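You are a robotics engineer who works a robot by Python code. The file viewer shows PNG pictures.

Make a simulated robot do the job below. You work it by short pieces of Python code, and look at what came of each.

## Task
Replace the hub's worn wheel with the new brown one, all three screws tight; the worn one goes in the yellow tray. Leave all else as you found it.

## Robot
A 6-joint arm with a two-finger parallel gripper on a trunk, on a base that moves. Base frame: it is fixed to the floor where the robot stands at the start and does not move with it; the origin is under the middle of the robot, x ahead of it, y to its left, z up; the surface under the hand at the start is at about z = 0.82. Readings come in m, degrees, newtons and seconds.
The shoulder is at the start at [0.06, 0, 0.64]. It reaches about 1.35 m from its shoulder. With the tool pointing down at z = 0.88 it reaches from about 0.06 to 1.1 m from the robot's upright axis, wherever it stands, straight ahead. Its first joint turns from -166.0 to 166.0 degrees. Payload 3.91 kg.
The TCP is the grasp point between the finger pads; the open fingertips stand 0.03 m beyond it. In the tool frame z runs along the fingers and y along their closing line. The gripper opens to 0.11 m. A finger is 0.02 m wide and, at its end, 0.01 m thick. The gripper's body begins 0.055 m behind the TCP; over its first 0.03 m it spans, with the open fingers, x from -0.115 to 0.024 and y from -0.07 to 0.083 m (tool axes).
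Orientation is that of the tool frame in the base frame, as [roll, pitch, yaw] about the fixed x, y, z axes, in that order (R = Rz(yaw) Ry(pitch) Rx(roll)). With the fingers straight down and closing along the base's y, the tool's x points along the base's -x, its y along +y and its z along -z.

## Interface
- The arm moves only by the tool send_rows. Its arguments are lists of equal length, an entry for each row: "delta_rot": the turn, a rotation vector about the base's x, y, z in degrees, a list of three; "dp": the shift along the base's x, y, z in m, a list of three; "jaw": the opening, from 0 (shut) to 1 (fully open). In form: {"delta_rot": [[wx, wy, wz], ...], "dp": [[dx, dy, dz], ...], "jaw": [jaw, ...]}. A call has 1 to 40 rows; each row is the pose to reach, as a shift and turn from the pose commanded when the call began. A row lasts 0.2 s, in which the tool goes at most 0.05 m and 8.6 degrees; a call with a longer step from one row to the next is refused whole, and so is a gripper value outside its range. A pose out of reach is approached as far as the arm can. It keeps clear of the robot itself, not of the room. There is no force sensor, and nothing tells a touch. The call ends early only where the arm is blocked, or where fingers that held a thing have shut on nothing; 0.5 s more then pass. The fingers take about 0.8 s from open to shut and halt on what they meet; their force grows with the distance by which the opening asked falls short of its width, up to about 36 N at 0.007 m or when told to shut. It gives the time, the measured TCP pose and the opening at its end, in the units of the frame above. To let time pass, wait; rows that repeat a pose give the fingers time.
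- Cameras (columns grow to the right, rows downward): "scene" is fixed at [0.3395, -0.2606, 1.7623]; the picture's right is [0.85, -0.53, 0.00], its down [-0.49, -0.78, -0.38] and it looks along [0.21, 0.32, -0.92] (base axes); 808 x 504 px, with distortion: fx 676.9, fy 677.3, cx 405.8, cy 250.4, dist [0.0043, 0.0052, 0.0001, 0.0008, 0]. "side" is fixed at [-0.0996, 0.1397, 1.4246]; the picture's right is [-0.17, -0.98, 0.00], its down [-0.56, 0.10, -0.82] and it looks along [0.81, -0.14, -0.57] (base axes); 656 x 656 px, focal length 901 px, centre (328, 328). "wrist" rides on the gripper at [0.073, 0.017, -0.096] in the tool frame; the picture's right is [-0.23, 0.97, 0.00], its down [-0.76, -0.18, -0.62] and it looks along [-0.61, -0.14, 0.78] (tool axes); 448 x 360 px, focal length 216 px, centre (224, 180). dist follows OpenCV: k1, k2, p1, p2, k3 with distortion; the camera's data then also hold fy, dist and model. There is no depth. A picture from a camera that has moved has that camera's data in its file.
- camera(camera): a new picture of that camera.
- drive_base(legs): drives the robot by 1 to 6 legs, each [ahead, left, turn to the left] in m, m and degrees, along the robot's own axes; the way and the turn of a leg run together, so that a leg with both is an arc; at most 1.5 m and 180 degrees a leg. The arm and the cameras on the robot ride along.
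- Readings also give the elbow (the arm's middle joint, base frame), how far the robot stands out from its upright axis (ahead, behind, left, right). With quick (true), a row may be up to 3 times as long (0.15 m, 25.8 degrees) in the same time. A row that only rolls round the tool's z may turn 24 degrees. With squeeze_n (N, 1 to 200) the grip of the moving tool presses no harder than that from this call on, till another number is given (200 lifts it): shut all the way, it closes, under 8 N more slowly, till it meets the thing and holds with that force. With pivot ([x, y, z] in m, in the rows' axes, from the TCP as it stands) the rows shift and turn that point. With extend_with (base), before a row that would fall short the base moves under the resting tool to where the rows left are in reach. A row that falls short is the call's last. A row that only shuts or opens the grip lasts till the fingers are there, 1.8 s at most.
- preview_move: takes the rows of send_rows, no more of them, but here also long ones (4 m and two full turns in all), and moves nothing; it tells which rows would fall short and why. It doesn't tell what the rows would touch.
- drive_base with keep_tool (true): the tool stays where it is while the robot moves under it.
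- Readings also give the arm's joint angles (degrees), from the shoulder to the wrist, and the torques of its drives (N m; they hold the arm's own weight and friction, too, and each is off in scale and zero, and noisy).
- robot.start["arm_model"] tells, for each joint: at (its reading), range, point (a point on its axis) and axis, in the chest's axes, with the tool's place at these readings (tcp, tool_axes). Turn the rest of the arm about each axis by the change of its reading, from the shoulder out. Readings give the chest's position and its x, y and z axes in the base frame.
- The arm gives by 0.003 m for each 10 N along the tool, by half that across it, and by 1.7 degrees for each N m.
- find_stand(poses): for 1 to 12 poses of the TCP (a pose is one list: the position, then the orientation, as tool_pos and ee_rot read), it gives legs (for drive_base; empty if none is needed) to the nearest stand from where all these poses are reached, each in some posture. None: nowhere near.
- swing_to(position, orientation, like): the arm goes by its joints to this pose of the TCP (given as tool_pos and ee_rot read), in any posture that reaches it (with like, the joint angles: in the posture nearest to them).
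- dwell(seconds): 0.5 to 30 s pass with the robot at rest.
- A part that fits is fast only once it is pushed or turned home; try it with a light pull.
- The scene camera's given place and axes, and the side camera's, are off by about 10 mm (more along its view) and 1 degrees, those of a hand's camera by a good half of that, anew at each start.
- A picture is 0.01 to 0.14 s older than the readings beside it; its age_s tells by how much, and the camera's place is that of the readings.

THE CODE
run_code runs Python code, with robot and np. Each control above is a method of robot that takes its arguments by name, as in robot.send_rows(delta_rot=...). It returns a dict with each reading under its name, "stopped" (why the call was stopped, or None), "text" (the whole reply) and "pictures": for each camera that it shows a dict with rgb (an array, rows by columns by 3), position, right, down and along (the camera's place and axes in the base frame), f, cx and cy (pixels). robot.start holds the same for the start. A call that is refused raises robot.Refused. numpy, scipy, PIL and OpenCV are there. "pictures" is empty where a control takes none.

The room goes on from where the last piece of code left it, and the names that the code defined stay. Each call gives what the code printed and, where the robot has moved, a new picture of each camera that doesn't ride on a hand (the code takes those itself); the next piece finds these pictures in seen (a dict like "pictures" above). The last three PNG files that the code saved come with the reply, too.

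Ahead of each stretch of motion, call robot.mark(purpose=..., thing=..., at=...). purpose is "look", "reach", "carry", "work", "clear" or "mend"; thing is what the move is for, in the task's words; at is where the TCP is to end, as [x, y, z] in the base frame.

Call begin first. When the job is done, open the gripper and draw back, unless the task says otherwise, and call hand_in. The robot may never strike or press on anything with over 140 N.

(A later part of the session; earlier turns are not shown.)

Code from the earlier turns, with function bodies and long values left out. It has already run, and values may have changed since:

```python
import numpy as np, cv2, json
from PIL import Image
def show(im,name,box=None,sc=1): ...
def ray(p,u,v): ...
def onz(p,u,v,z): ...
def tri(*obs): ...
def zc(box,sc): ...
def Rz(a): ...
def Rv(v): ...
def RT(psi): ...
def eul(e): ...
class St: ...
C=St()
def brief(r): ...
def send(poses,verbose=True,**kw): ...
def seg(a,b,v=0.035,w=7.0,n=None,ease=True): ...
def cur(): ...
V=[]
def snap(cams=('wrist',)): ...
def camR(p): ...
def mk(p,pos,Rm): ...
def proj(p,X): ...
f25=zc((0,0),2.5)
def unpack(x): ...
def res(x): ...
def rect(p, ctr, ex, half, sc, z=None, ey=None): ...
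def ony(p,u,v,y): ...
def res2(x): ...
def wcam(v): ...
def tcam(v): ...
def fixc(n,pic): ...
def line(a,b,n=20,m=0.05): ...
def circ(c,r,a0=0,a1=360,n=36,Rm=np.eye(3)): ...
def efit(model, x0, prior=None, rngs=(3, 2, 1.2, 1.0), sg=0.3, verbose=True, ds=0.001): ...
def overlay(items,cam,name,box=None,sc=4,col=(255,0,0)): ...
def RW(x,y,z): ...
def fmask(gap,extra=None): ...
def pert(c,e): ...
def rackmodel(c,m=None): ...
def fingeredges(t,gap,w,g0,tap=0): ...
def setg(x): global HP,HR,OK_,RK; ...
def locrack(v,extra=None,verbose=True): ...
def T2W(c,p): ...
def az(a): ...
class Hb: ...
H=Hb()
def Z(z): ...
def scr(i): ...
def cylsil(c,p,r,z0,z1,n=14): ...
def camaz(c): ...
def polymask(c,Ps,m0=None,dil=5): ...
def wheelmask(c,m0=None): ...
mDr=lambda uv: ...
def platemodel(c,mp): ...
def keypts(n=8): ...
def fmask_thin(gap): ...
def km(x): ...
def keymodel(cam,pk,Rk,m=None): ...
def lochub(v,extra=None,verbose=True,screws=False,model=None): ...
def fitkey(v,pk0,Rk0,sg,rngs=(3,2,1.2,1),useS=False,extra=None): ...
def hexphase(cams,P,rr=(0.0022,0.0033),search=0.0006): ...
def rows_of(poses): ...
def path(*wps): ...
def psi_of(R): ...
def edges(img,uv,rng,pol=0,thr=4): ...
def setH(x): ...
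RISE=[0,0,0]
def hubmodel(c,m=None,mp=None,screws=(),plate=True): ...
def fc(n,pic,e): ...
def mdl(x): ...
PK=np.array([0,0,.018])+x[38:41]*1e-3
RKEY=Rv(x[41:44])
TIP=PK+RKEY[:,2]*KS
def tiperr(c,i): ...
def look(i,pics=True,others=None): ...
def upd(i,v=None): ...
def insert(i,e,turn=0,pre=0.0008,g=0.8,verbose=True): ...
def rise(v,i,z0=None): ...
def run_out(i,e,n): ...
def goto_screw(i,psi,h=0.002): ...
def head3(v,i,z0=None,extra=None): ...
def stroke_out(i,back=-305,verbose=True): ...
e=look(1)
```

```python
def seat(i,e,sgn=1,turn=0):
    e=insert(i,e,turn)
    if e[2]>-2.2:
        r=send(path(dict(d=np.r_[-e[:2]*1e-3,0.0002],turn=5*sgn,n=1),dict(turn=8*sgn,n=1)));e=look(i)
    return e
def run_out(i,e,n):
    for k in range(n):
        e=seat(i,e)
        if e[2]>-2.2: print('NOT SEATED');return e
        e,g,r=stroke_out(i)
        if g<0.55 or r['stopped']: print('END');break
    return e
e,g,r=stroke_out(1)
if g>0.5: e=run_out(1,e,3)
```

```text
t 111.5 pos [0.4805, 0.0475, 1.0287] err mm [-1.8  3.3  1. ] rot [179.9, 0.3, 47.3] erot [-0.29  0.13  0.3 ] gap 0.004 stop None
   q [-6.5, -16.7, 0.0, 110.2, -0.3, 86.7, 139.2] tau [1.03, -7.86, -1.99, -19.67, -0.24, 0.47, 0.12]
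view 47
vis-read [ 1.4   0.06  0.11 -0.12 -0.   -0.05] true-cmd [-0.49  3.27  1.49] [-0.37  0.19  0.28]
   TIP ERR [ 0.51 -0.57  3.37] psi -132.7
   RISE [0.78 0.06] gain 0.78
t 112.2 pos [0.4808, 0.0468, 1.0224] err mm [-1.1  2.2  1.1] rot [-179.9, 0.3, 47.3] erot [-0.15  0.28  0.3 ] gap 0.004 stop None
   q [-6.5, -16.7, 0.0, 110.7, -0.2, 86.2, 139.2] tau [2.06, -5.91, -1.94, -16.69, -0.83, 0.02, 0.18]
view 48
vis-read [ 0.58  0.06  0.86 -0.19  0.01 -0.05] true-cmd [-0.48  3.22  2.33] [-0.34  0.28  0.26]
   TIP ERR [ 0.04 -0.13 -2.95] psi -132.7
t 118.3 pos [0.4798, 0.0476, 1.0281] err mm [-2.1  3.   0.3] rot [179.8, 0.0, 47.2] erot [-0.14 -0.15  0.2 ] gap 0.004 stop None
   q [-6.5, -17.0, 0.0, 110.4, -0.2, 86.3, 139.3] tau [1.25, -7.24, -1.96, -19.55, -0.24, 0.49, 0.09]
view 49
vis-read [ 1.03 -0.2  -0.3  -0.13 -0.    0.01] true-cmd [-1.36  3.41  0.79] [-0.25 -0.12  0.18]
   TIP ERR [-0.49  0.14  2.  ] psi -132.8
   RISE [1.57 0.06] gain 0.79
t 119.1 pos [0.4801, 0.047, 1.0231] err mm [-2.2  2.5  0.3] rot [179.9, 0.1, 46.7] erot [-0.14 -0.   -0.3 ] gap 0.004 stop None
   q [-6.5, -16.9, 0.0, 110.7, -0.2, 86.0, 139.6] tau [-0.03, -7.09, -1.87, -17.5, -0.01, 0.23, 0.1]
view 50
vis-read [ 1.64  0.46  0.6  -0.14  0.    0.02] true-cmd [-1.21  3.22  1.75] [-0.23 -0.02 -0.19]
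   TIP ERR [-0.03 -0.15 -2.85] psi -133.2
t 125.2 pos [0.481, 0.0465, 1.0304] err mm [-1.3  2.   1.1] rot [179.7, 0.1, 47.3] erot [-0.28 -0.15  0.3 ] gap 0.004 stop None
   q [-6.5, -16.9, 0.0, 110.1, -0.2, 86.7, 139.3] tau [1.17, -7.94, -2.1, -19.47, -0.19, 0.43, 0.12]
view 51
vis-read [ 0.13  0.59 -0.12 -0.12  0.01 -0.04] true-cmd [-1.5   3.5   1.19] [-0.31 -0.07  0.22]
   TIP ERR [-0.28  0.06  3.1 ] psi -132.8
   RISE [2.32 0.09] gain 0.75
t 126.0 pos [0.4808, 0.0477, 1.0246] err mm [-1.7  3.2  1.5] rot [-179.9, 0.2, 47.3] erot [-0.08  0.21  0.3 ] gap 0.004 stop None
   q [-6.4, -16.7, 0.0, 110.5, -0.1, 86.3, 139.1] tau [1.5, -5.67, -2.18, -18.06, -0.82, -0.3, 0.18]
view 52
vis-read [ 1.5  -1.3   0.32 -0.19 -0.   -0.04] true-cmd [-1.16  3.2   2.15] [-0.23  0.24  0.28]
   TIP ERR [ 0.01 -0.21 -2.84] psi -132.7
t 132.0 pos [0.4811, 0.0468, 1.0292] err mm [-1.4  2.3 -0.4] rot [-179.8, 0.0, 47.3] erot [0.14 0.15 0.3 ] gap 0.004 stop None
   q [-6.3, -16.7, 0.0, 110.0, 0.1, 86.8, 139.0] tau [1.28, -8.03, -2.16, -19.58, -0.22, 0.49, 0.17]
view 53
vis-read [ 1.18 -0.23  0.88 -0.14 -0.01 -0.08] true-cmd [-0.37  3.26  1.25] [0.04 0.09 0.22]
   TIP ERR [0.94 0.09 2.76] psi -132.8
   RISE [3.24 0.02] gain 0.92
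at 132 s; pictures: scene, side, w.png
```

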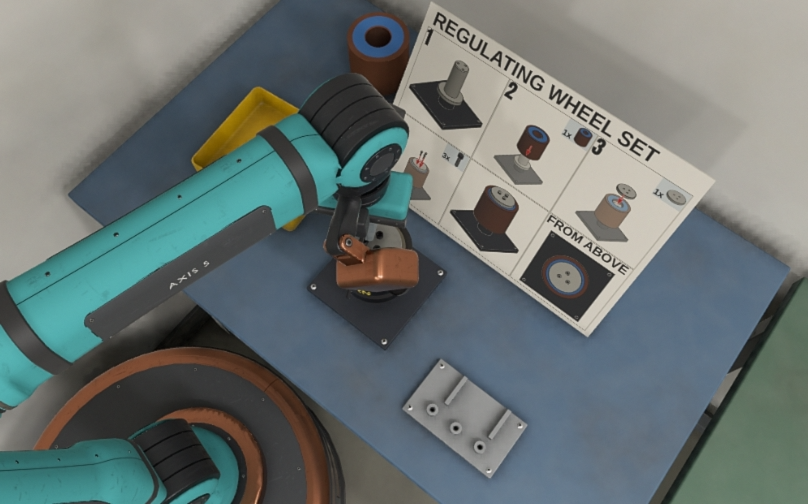

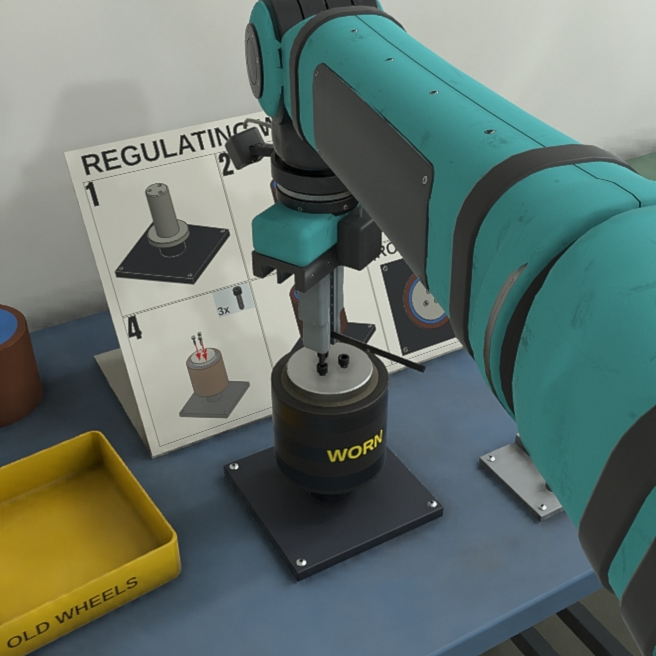

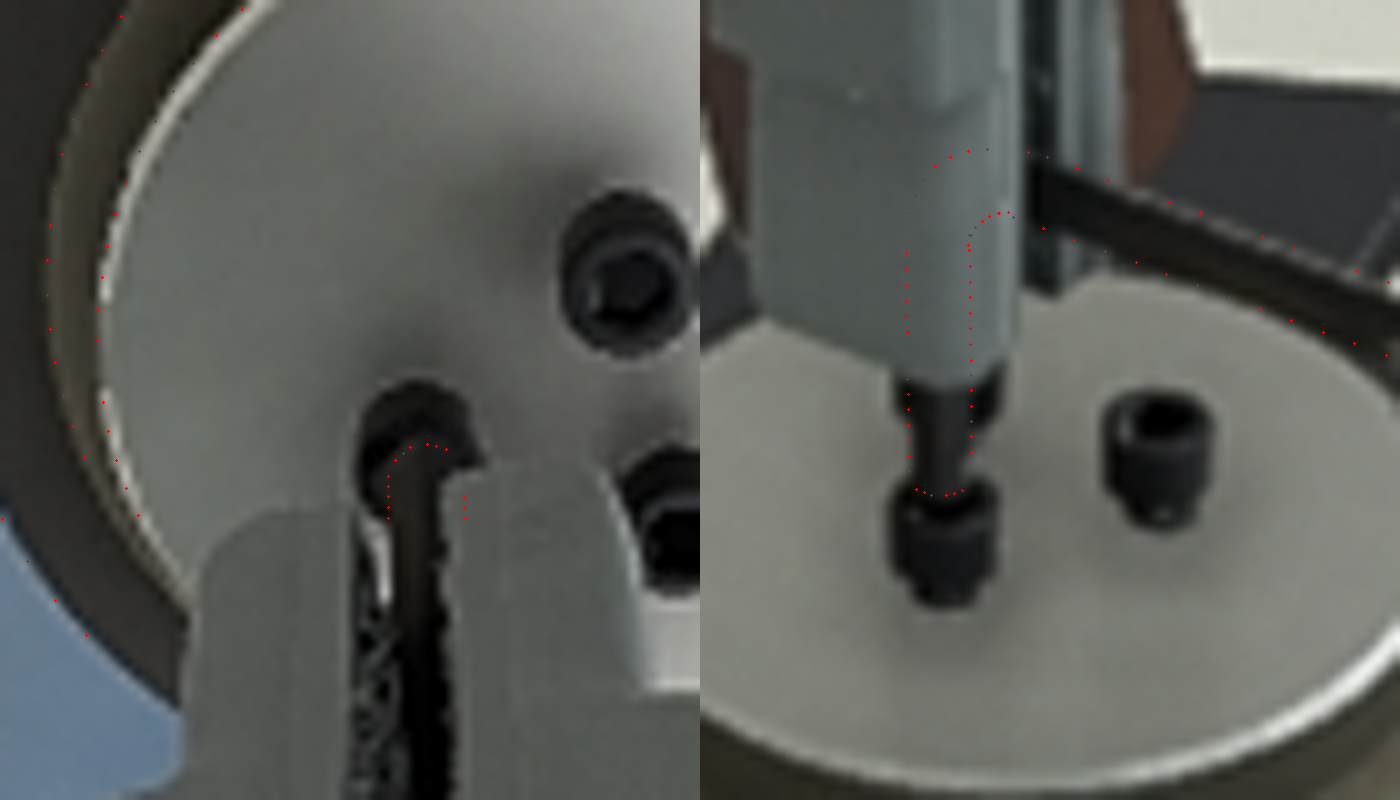

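```python
e=seat(1,e)
if e[2]<-2.2:
    r=send(path(dict(turn=176-psi_of(C.R)),dict(d=[0,0,0.003],n=1),dict(d=[0,0,0.005],n=1)))
    e=look(1);print(upd(1));print([head3(V[-1],k) for k in range(3)],[rise(V[-1],k) for k in range(3)])
    show(V[-1]['wrist']['rgb'],'a.png',None,2.5)
```

```text
t 133.0 pos [0.4801, 0.0471, 1.0247] err mm [-1.7  2.7  0.7] rot [180.0, -0.1, 47.3] erot [ 0.07 -0.07  0.3 ] gap 0.004 stop None
   q [-6.3, -16.9, 0.0, 110.6, 0.1, 86.1, 139.0] tau [0.66, -7.44, -2.1, -17.29, -0.5, 0.83, 0.21]
view 54
vis-read [ 0.94  0.57  0.91 -0.16 -0.   -0.04] true-cmd [-0.96  3.17  2.15] [-0.04 -0.06  0.29]
   TIP ERR [-0.27 -0.15 -2.9 ] psi -132.7
t 136.5 pos [0.4798, 0.0467, 1.0319] err mm [-2.   2.3 -0.1] rot [179.9, 0.4, -4.2] erot [-0.07  0.41 -0.2 ] gap 0.004 stop None
   q [-6.3, -16.8, 0.0, 109.8, 0.0, 87.3, -169.4] tau [0.05, -7.29, -2.25, -19.21, -0.25, 0.55, 0.18]
view 55
vis-read [ 0.7  -0.02  1.01 -0.    0.04 -0.07] true-cmd [-1.64  2.3   1.29] [-0.05  0.4  -0.29]
   TIP ERR [-1.29 -0.62  4.25] psi 175.7
[ 3.7  -0.23]
[array([-0.4 , -0.11,  3.99]), array([-0.25, -0.09,  3.91]), array([-0.29,  0.44,  4.06])] [array([ 3.64, -0.2 ]), array([ 3.7 , -0.22]), array([3.76, 0.42])]
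at 137 s; pictures: scene, side, w.png, a.png
```

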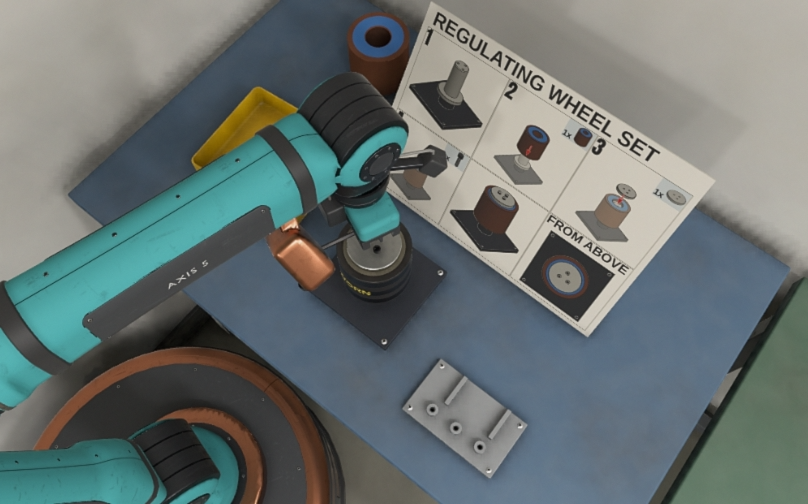

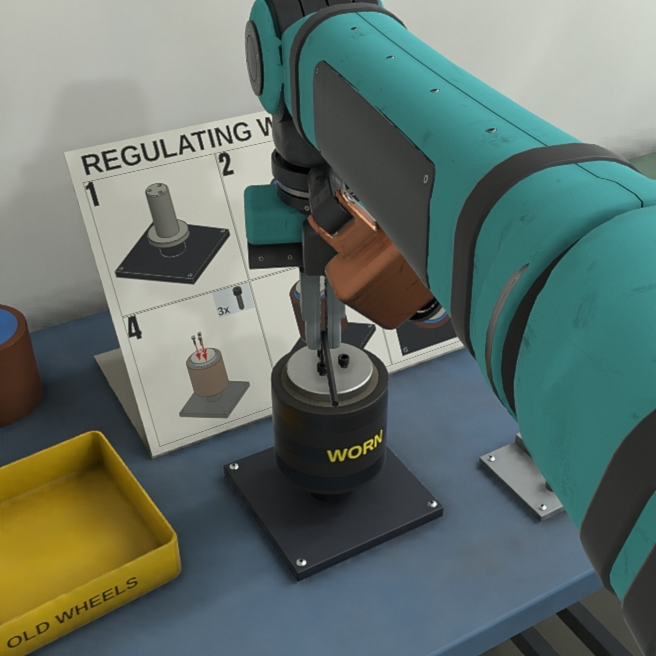

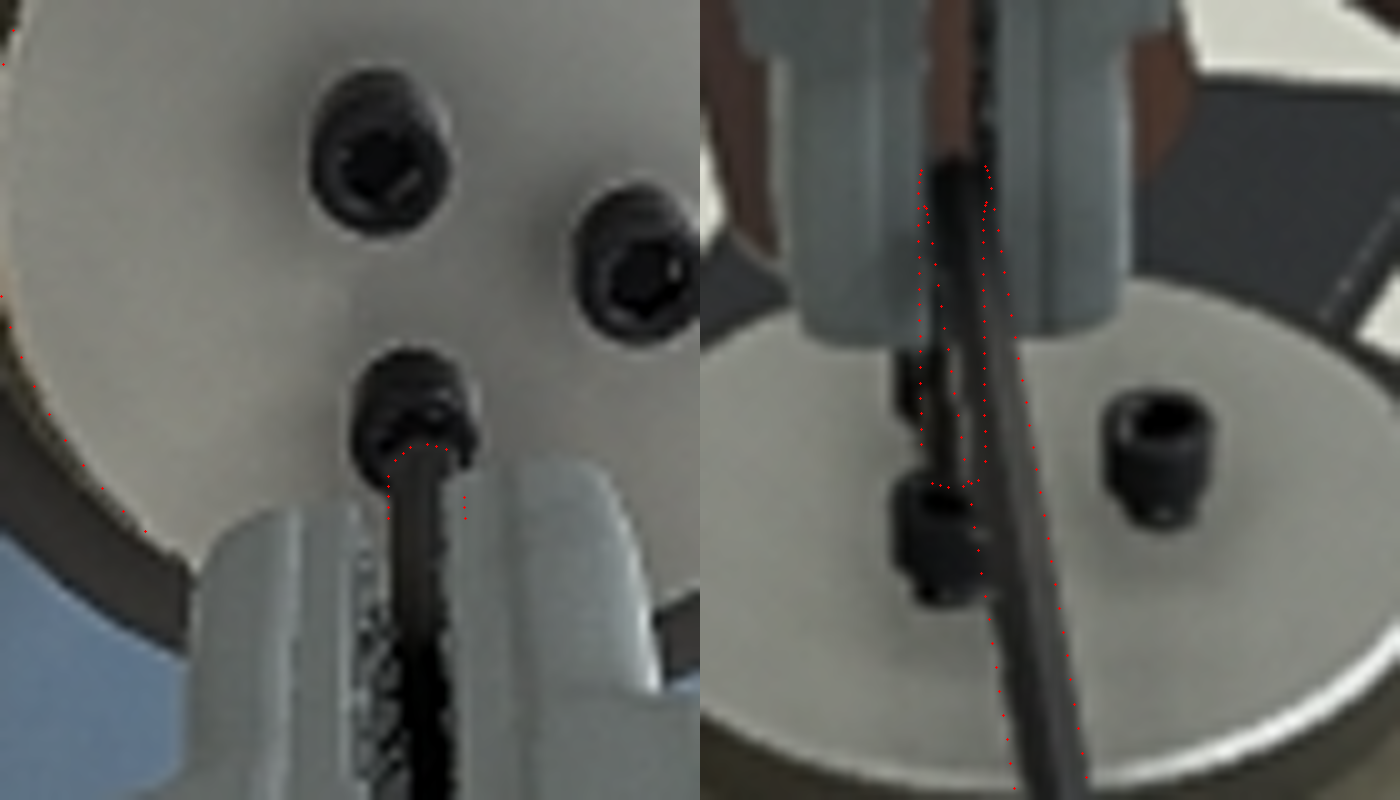

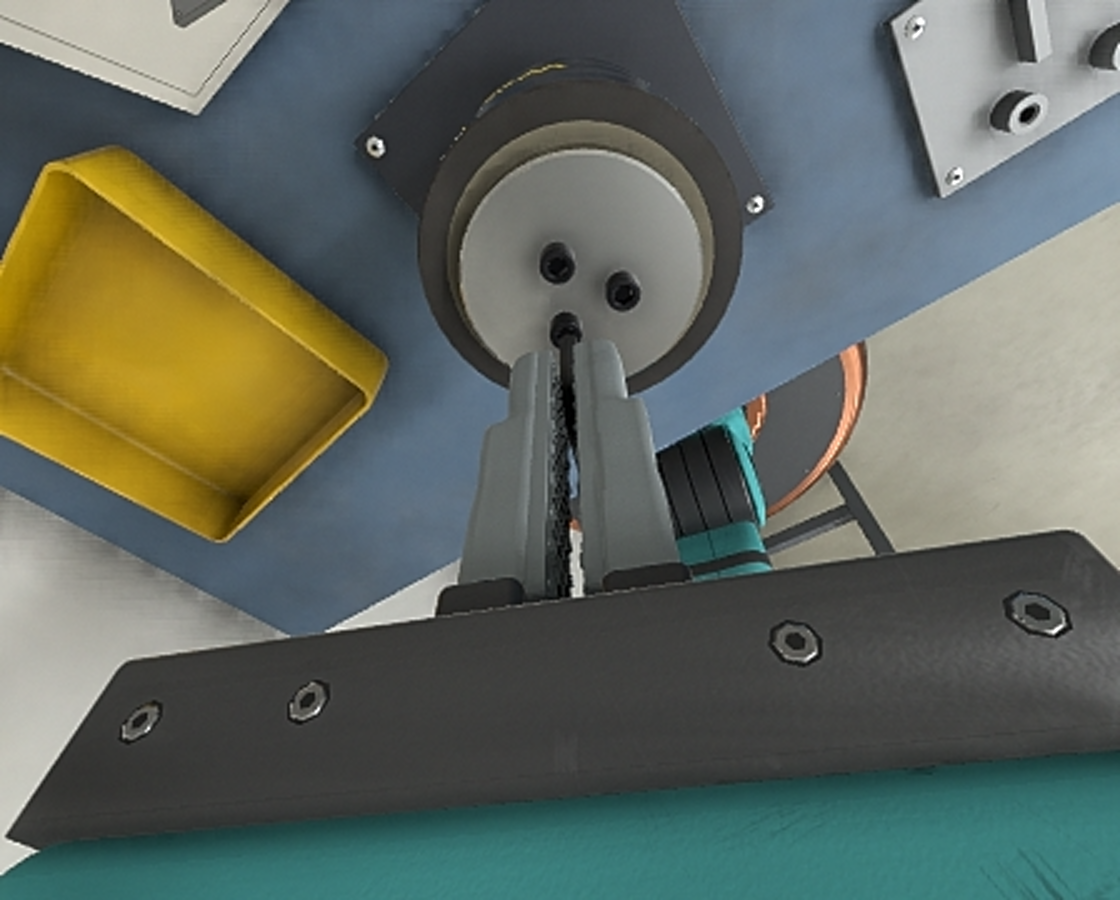

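```python
RISE=[0.004]*3
PSB=110
tg=RW(0,0,14.2)-RT(PSB)@TIP
robot.mark(purpose='carry',thing='hex key to the rack',at=list(tg+Z(-0.014)))
OFFR=np.array([-0.0012,0.0020,0.001])
r=send(path(dict(p=[0.478,0.02,1.042],R=RT(168),n=1),dict(p=[0.472,-0.10,1.045],R=RT(143),n=3),dict(p=[0.47,-0.18,1.0],R=RT(120),n=3),dict(p=np.r_[(tg-OFFR)[:2],0.935],R=RT(PSB),n=2),dict(p=tg-OFFR+Z(0.004),n=2)))
v=snap();c=locrack(v);e=(T2W(c,TIP)-RW(0,0,14.2))*1e3;print(e)
overlay(rackmodel(c)+keymodel(c,T2W(c,PK),c['Rt']@RKEY,lambda uv:uv[:,1]<142),c,'w.png',(150,40,300,200),6);
```

```text
t 139.2 pos [0.4692, -0.2032, 0.894] err mm [-1.3  2.3 -0.6] rot [179.8, -0.1, -70.0] erot [-0.16  0.15 -0.  ] gap 0.004 stop None
   q [26.3, -12.1, 0.0, 120.4, -0.3, 71.7, -136.3] tau [1.12, -12.42, -2.05, -18.38, -0.04, 0.43, 0.15]
view 56
n 145 med px 0.129
vis-read [-0.0765 -0.3844  0.5492 -0.0979  0.0149 -0.026 ] true-cmd [-0.4991  2.0445  0.2836] [-0.2988  0.1283  0.024 ]
[ 0.5876 -0.2188  3.2818]
at 139 s; pictures: scene, side, w.png
```

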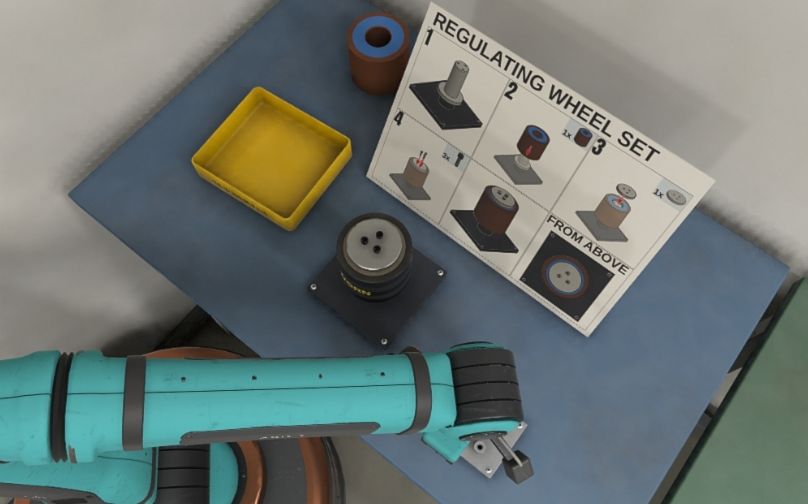

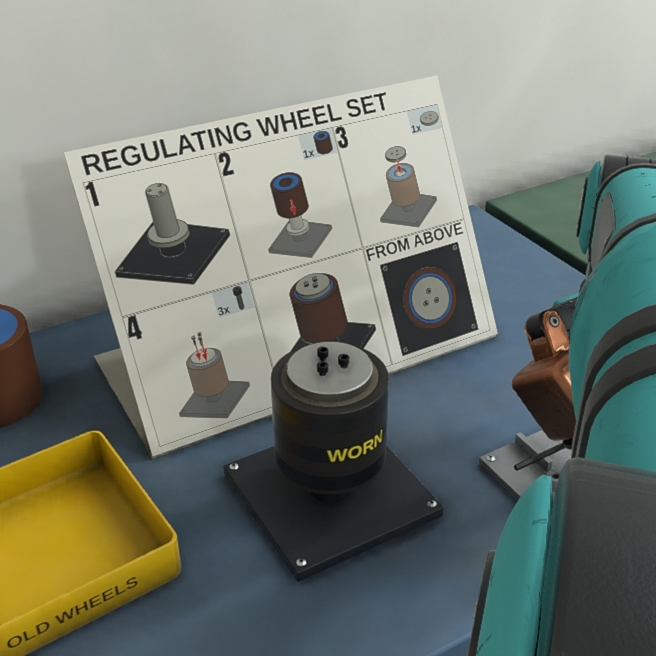

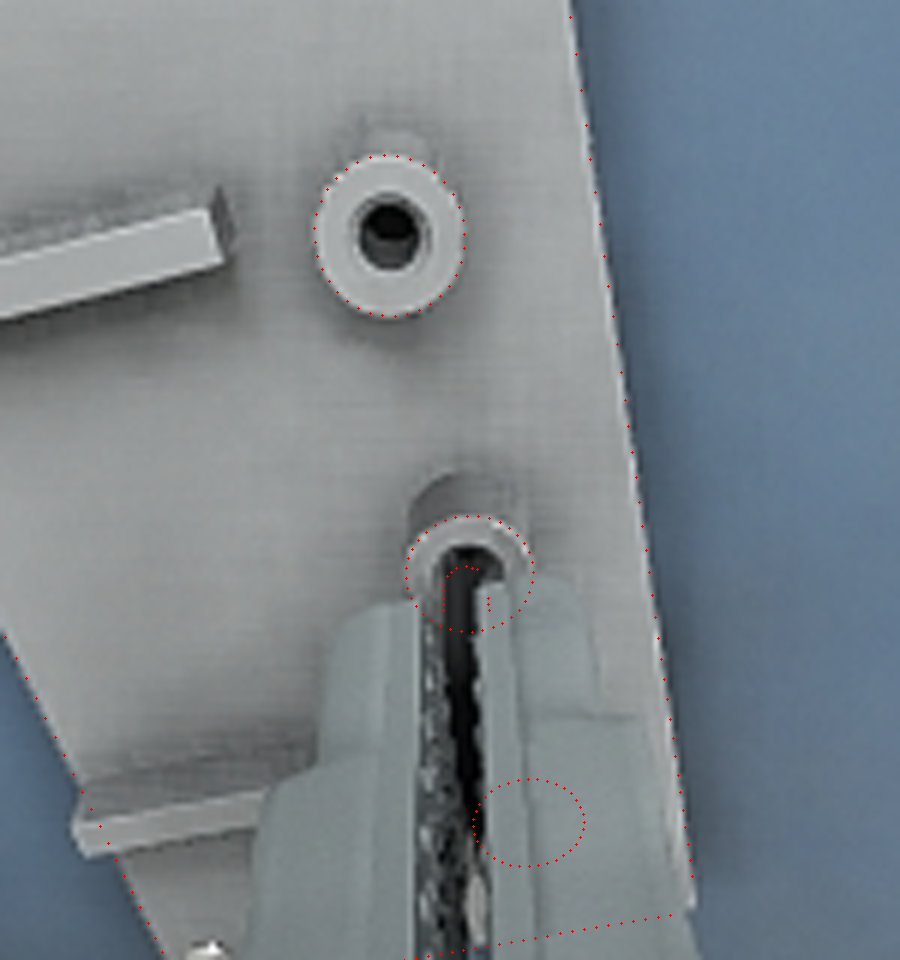

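```python
r=send(path(dict(d=[-0.0005,0.0002,-0.003],n=1),dict(d=[0,0,-0.0045],n=1),dict(d=[0,0,-0.0095],n=2)))
v=snap();c=locrack(v);e=(T2W(c,TIP)-RW(0,0,14.2))*1e3;print(e)
overlay(rackmodel(c),c,'w.png',(150,40,300,200),6);
cS=fixc('S',V[0]['scene']);cD=fixc('D',V[0]['side']);zb=zc((180,0),4.5)
print('tray rim',tri((cS,*zb(765,625)),(cD,96,432)),tri((cS,*zb(490,995)),(cD,177,540),(V[55]['c'],*f25(372,402))))
for uv in[(352,390),(765,625),(490,995),(53,722)]:print(onz(cS,*zb(*uv),0.865))
def m_(x):
    p=x[:3]*1e-3
    return [(cS,circ(p,x[3]*1e-3,n=60),0),(cS,circ(p,x[4]*1e-3,n=60),0),(cS,circ(p,x[5]*1e-3,-20,140,n=40),0),(cS,circ(np.r_[p[:2],0.8195],x[5]*1e-3,160,280,n=30),0),(cD,circ(p,x[3]*1e-3,n=100),0),(cD,circ(p,x[5]*1e-3,-70,30,n=40),0),(cD,circ(np.r_[p[:2],0.8195],x[5]*1e-3,190,280,n=30),0)]
p0=onz(cS,*zb(892,164),0.919);print(p0)
x=efit(m_,np.r_[p0*1e3,41,20,50],rngs=(4,3,2,1));print(x,efit.sd);NW=x.copy()
a=overlay(m_(x),cS,None,(330,0,430,110),8);b=overlay(m_(x),cD,None,(0,290,80,436),6)
Image.fromarray(np.hstack([a[:876],b])).save('a.png')
```

```text
t 140.4 pos [0.4677, -0.2031, 0.878] err mm [-2.3  2.2  0.4] rot [-179.8, 0.1, -69.9] erot [ 0.16 -0.15  0.1 ] gap 0.004 stop None
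   q [26.6, -11.8, 0.0, 122.0, 0.2, 69.7, -136.8] tau [2.46, -12.22, -2.11, -17.34, -0.84, 0.73, 0.16]
view 57
n 129 med px 0.116
vis-read [ 0.7578 -0.8348 -0.2387 -0.1559  0.0327 -0.0313] true-cmd [-1.142   1.7894  0.3102] [ 0.0003 -0.0938  0.061 ]
[ -0.3598  -0.0102 -13.6895]
tray rim (array([0.569 , 0.2529, 0.8608]), [0.0017, 0.0017]) (array([0.4182, 0.1799, 0.8636]), [0.0029, 0.0015, 0.0027])
[0.491  0.4149 0.865 ]
[0.5687 0.2523 0.865 ]
[0.4202 0.1771 0.865 ]
[0.3413 0.3466 0.865 ]
[0.6871 0.3607 0.919 ]
n 174 med px 0.121
[688.4915 363.6494 915.2668  40.4527  21.72    46.5902] [0.1343 0.1811 0.2383 0.0784 0.0764 0.3724]
at 140 s; pictures: scene, side, w.png, a.png
```

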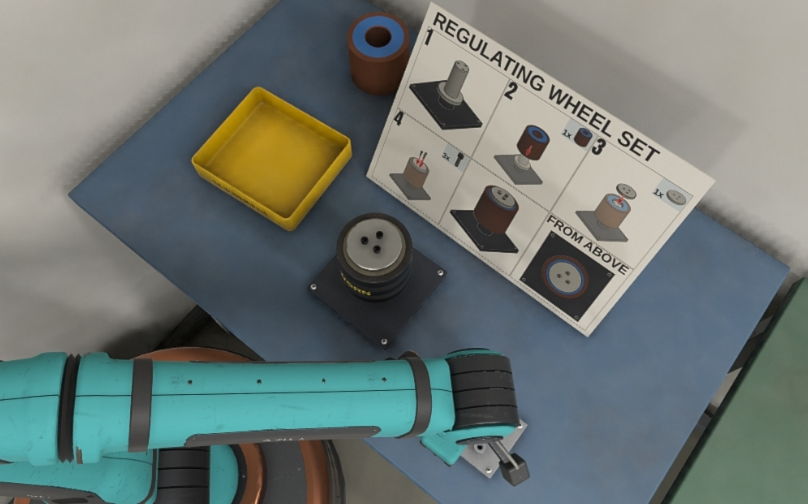

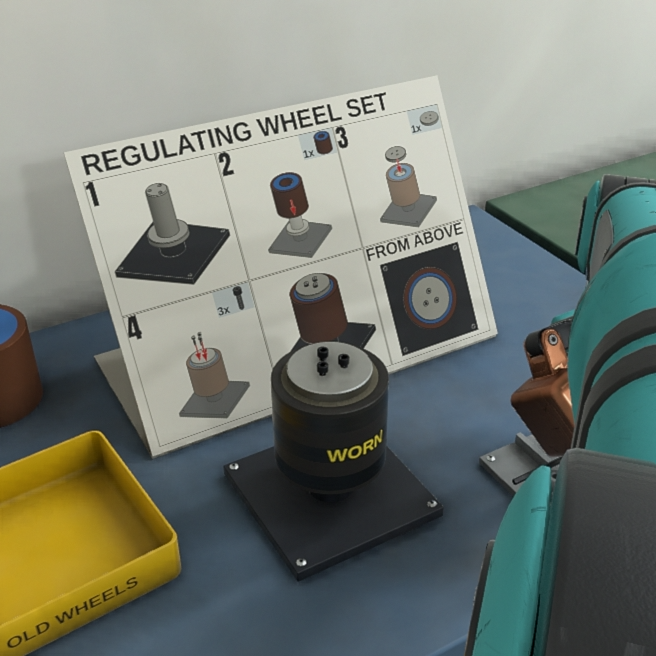

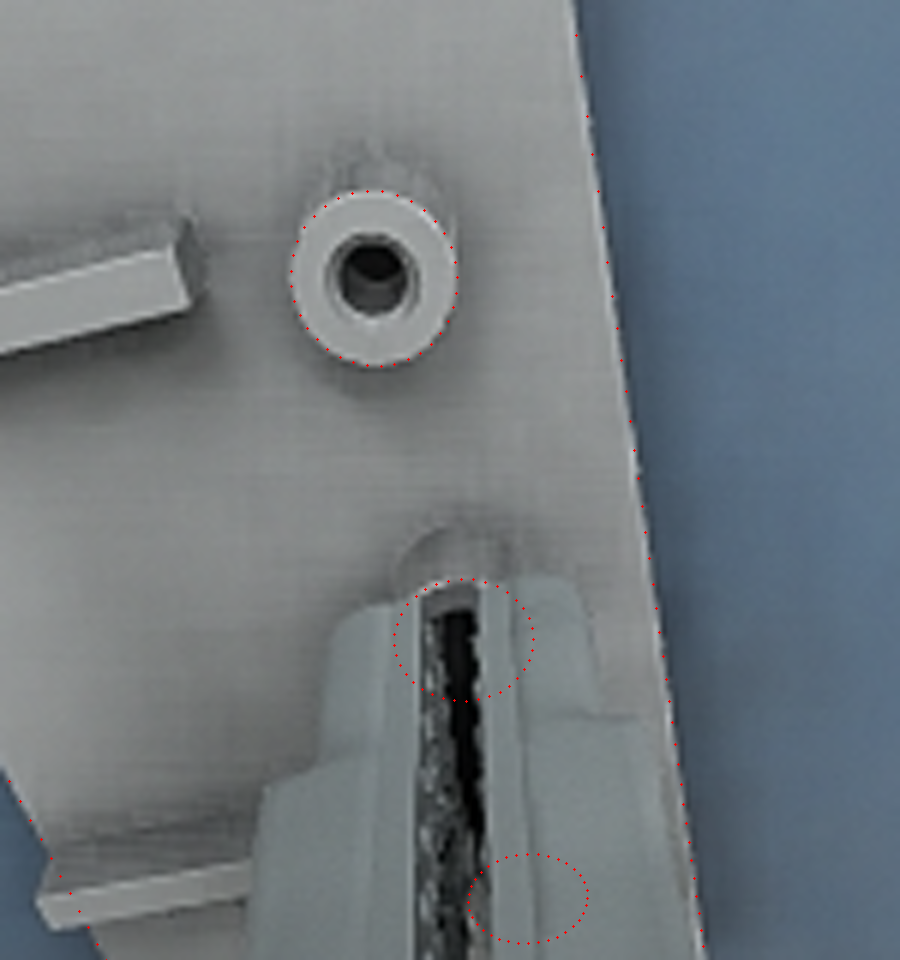

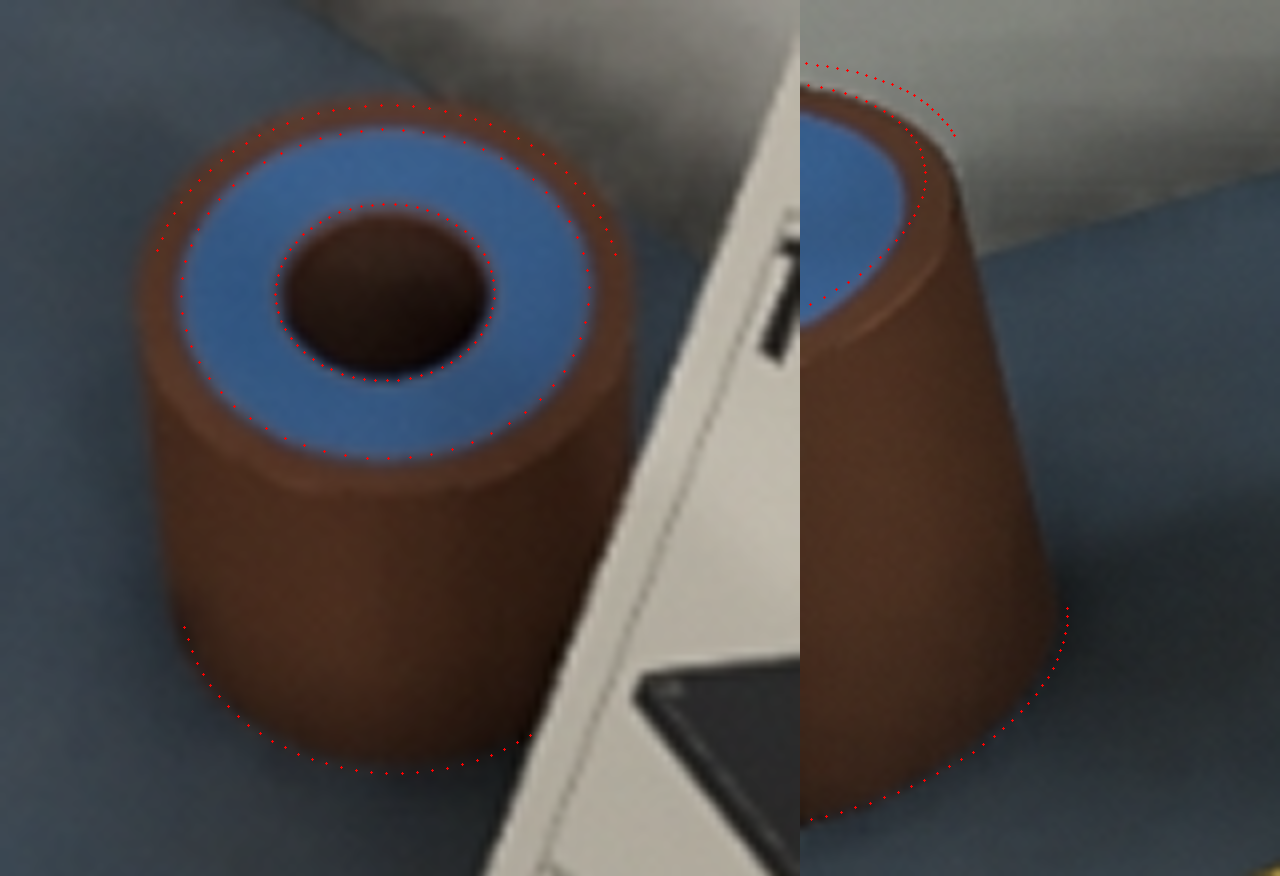

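```python
robot.mark(purpose='clear',thing='hex key',at=list(C.p+Z(0.04)))
r=send(path(dict(j=0.16,n=1),dict(d=[0,0,0.03],j=0.25,n=2)))
v=snap(('wrist','side','scene'));c=locrack(v);VKEY=v
show(v['wrist']['rgb'],'a.png',(150,40,300,220),5)
PSC=50
tgc=H.c+Z(H.zw+0.0015+0.031)
robot.mark(purpose='reach',thing='cap with its loosened screws',at=list(tgc))
OFFH=np.array([-0.0018,0.0026,0.001])
r=send(path(dict(p=[0.472,-0.19,0.98],R=RT(97),j=0.5,n=2),dict(p=[0.478,-0.12,1.04],R=RT(75),j=0.7,n=3),dict(p=[0.488,0.0,1.04],R=RT(55),j=0.82,n=3),dict(p=tgc-OFFH+Z(0.035),R=RT(PSC),n=1),dict(p=tgc-OFFH+Z(0.016),n=1)))
v=snap(('wrist','side'));c=lochub(v,screws=(0,1,2));print((c['pt']-tgc)*1e3)
overlay(v['its'],c,'w.png',(100,20,380,240),4);
```

```text
t 141.7 pos [0.4673, -0.2027, 0.9089] err mm [-2.7  2.6  1.3] rot [-179.9, 0.1, -69.9] erot [ 0.13 -0.06  0.1 ] gap 0.028 stop None
   q [26.6, -12.5, 0.0, 119.3, 0.1, 73.2, -136.7] tau [1.12, -11.59, -2.23, -18.62, -0.18, 0.55, 0.1]
view 58
n 198 med px 0.134
vis-read [ 0.2366 -1.5491 -0.2256 -0.0704  0.1339 -0.0706] true-cmd [-1.6974  1.3237  1.2403] [0.0272 0.0817 0.0557]
t 144.1 pos [0.4897, 0.0384, 1.0067] err mm [-2.   1.2  0.1] rot [179.8, -0.1, -130.0] erot [ 0.05  0.22 -0.  ] gap 0.0904 stop None
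   q [-5.1, -16.0, 0.0, 111.8, 0.1, 84.4, -44.8] tau [1.1, -9.19, -2.1, -18.98, -0.03, 0.26, 0.16]
view 59
vis-read [-0.49  1.06  0.49 -0.02 -0.04  0.05] true-cmd [-2.14  2.02  1.1 ] [0.01 0.19 0.05]
[-0.3369 -0.5778 16.1038]
at 144 s; pictures: scene, side, a.png, w.png
```

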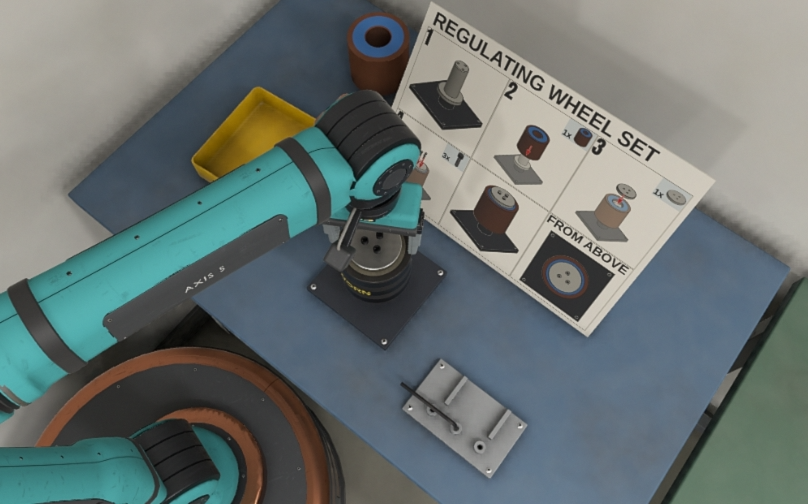

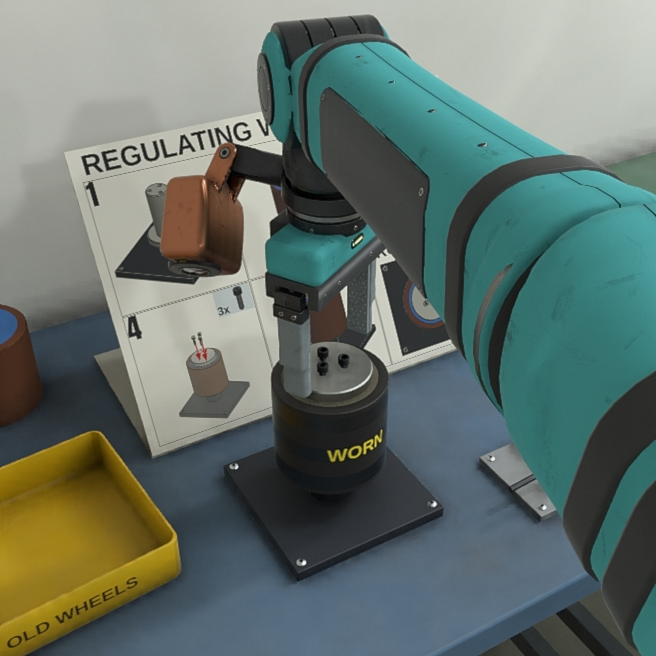

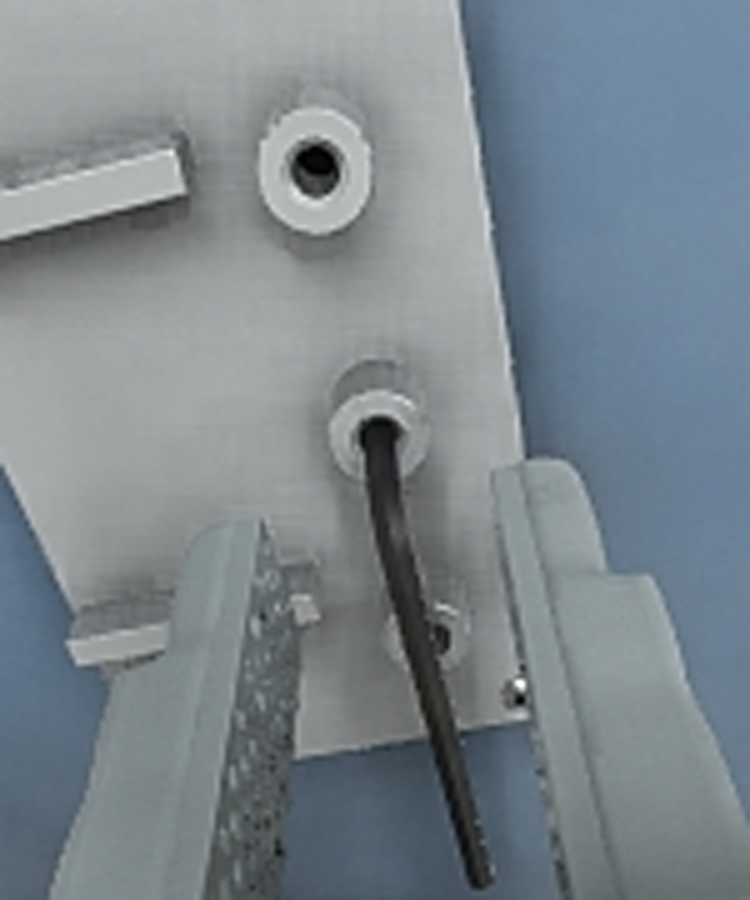

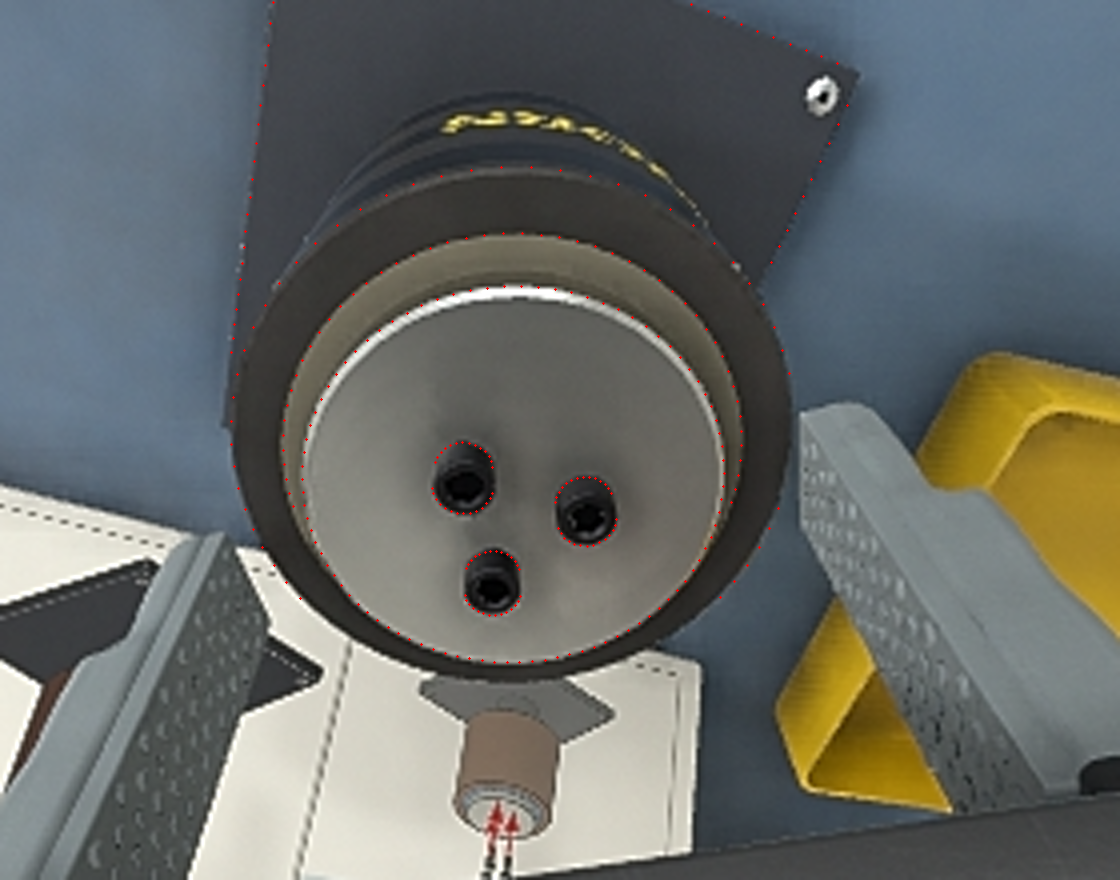

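```python
r=send(path(dict(d=[0.0002,0.0004,-0.0165],j=0.73,n=2),dict(j=0,n=1)),squeeze_n=30)
v=snap(('wrist','side'));c=lochub(v,screws=(0,1,2));print((c['pt']-tgc)*1e3);VCAP0=v
robot.mark(purpose='carry',thing='cap with its loosened screws',at=[0.53,-0.35,0.852])
r=send(path(dict(d=[0,0,0.0075],n=3)))
v=snap(('wrist','side'))
show(v['wrist']['rgb'],'w.png',(100,20,380,240),4);show(v['side']['rgb'],'a.png',(260,290,440,430),6)
```

```text
t 145.5 pos [0.4902, 0.0404, 0.9906] err mm [-1.7  2.8  0.5] rot [-179.8, -0.2, -130.0] erot [-0.28 -0.02  0.  ] gap 0.0712 stop None
   q [-5.4, -16.0, 0.0, 113.4, -0.2, 82.5, -44.6] tau [0.51, -8.64, -2.0, -19.83, 0.43, 0.43, 0.08]
view 60
vis-read [-0.15 -0.28  0.89  0.03  0.01  0.01] true-cmd [-2.18  2.4   1.49] [-0.22  0.04  0.  ]
[-0.1814  0.1971 -0.01  ]
t 146.6 pos [0.4901, 0.0394, 0.9976] err mm [-1.8  1.8 -0. ] rot [180.0, -0.1, -130.1] erot [-0.08  0.06 -0.1 ] gap 0.0712 stop None
   q [-5.3, -16.0, 0.0, 112.7, -0.1, 83.2, -44.6] tau [0.29, -10.32, -2.12, -21.48, -0.04, 0.38, 0.15]
view 61
at 147 s; pictures: scene, side, w.png, a.png
```

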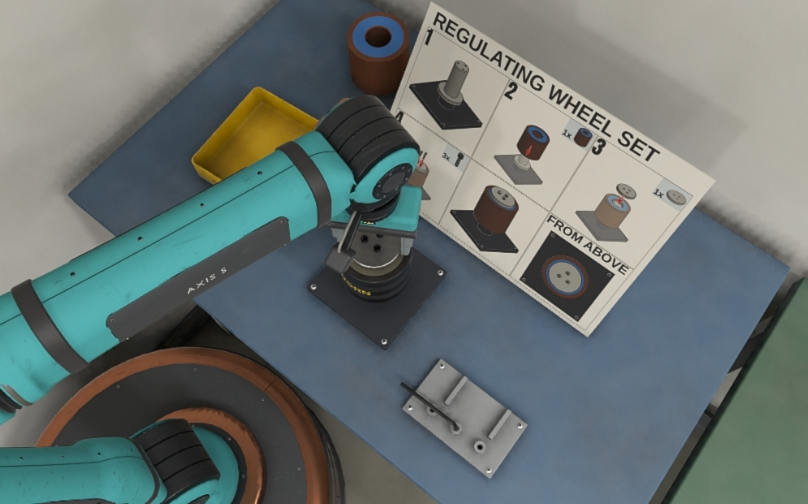

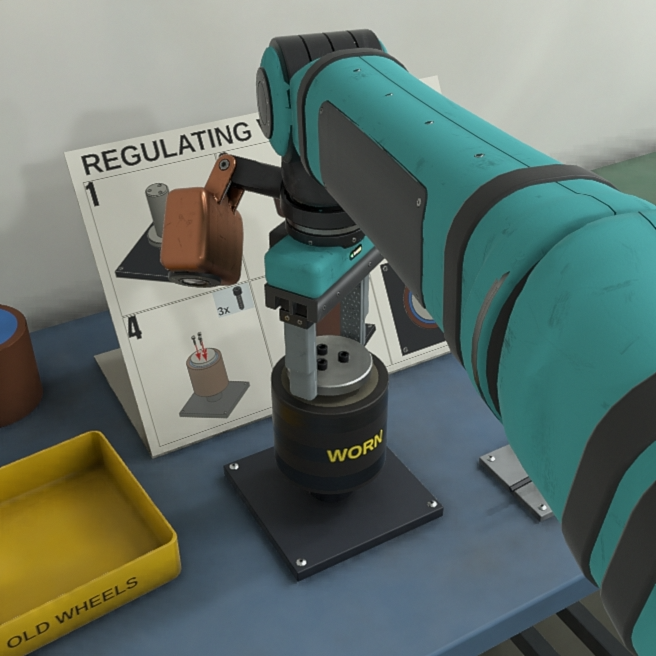

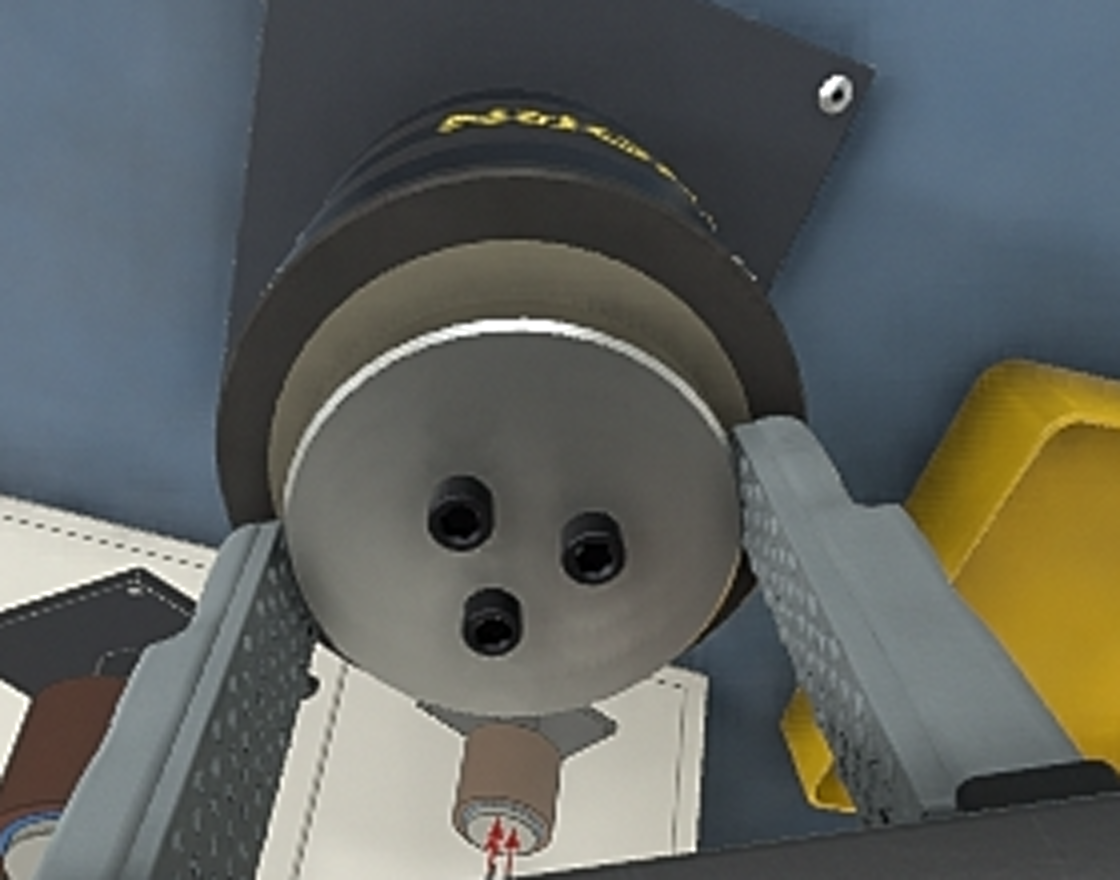

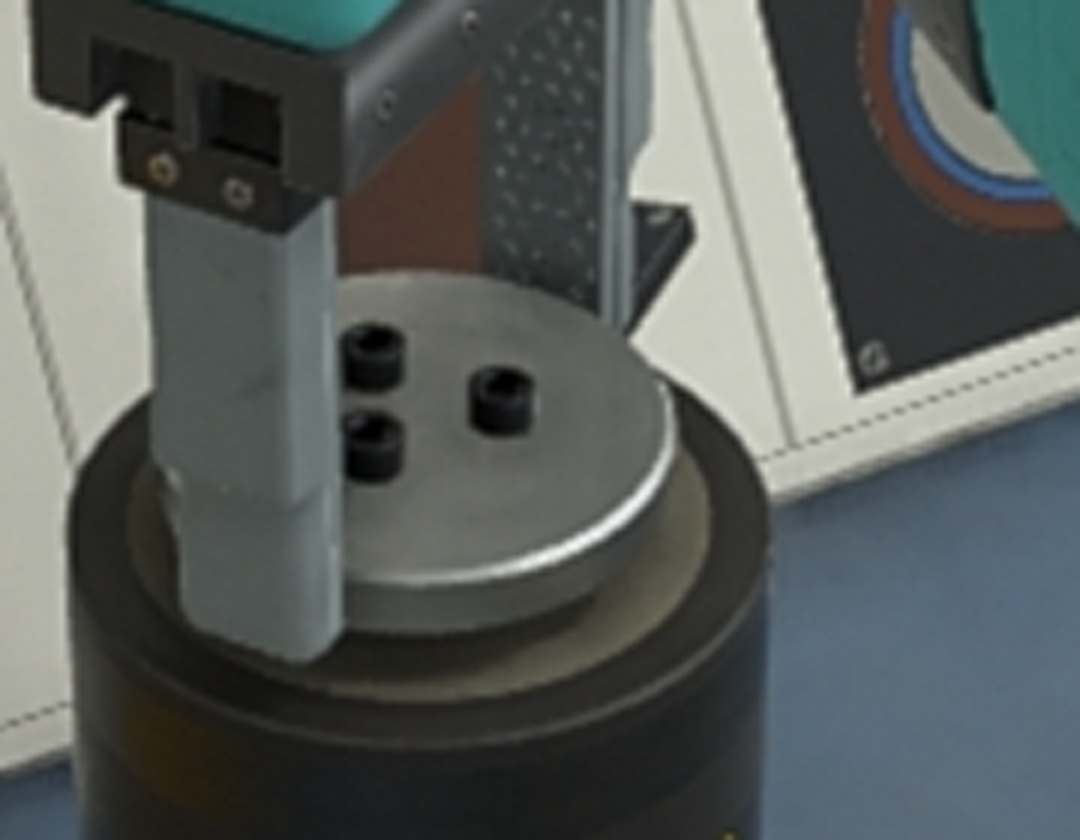

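```python
ZT=0.8192
PARK=np.array([0.535,-0.345,0])
tgp=PARK+Z(ZT+0.0325)
r=send(path(dict(d=[0,0,0.035],n=3),dict(p=[0.495,0.0,1.042],n=2),dict(p=[0.505,-0.10,1.035],n=3),dict(p=[0.525,-0.28,0.965],n=5),dict(p=tgp-OFFR+Z(0.06),n=3),dict(p=tgp-OFFR+Z(0.022),n=2)))
v=snap(('wrist','side','scene'))
show(v['wrist']['rgb'],'w.png',None,2.5);show(v['side']['rgb'],'a.png',(260,320,400,430),8);show(v['scene']['rgb'],'b.png',(330,205,420,295),10)
```

```text
clock: 147.4
tool_pos: [0.4906, 0.0402, 1.0209]
ee_rot: [-180.0, -0.1, -129.9]
finger_gap: 0.0497
joint angles: [-5.4, -16.0, 0.0, 110.5, -0.1, 85.4, -44.5]
joint torques: [1.0, -8.22, -1.95, -18.84, 0.03, 0.38, 0.11]
elbow: [-0.0579, -0.0131, 1.2248]
joints allow a turn about the tool's z of: [210.0, -120.0]
robot x, y, heading: [-0.001, -0.0021, 0.1]
stands out: [0.57, 0.305, 0.305, 0.305]
chest position: [0.0606, 0.0001, 0.6397]
chest axes: [[1.0, 0.0, -0.0016], [0.0, 1.0, -0.0001], [0.0016, 0.0001, 1.0]]
stopped in row 2: the held thing left the tool; the commanded pose is now the measured one
t 147.4 pos [0.4906, 0.0402, 1.0209] err mm [-45.6 387.2 148.2] rot [-180.0, -0.1, -129.9] erot [-0.08  0.06  0.1 ] gap 0.0497 stop stopped in row 2: the held thing left the tool; the commanded pose is now the measured one
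   q [-5.4, -16.0, 0.0, 110.5, -0.1, 85.4, -44.5] tau [1.0, -8.22, -1.95, -18.84, 0.03, 0.38, 0.11]
view 62
at 148 s; pictures: scene, side, w.png, a.png, b.png
```

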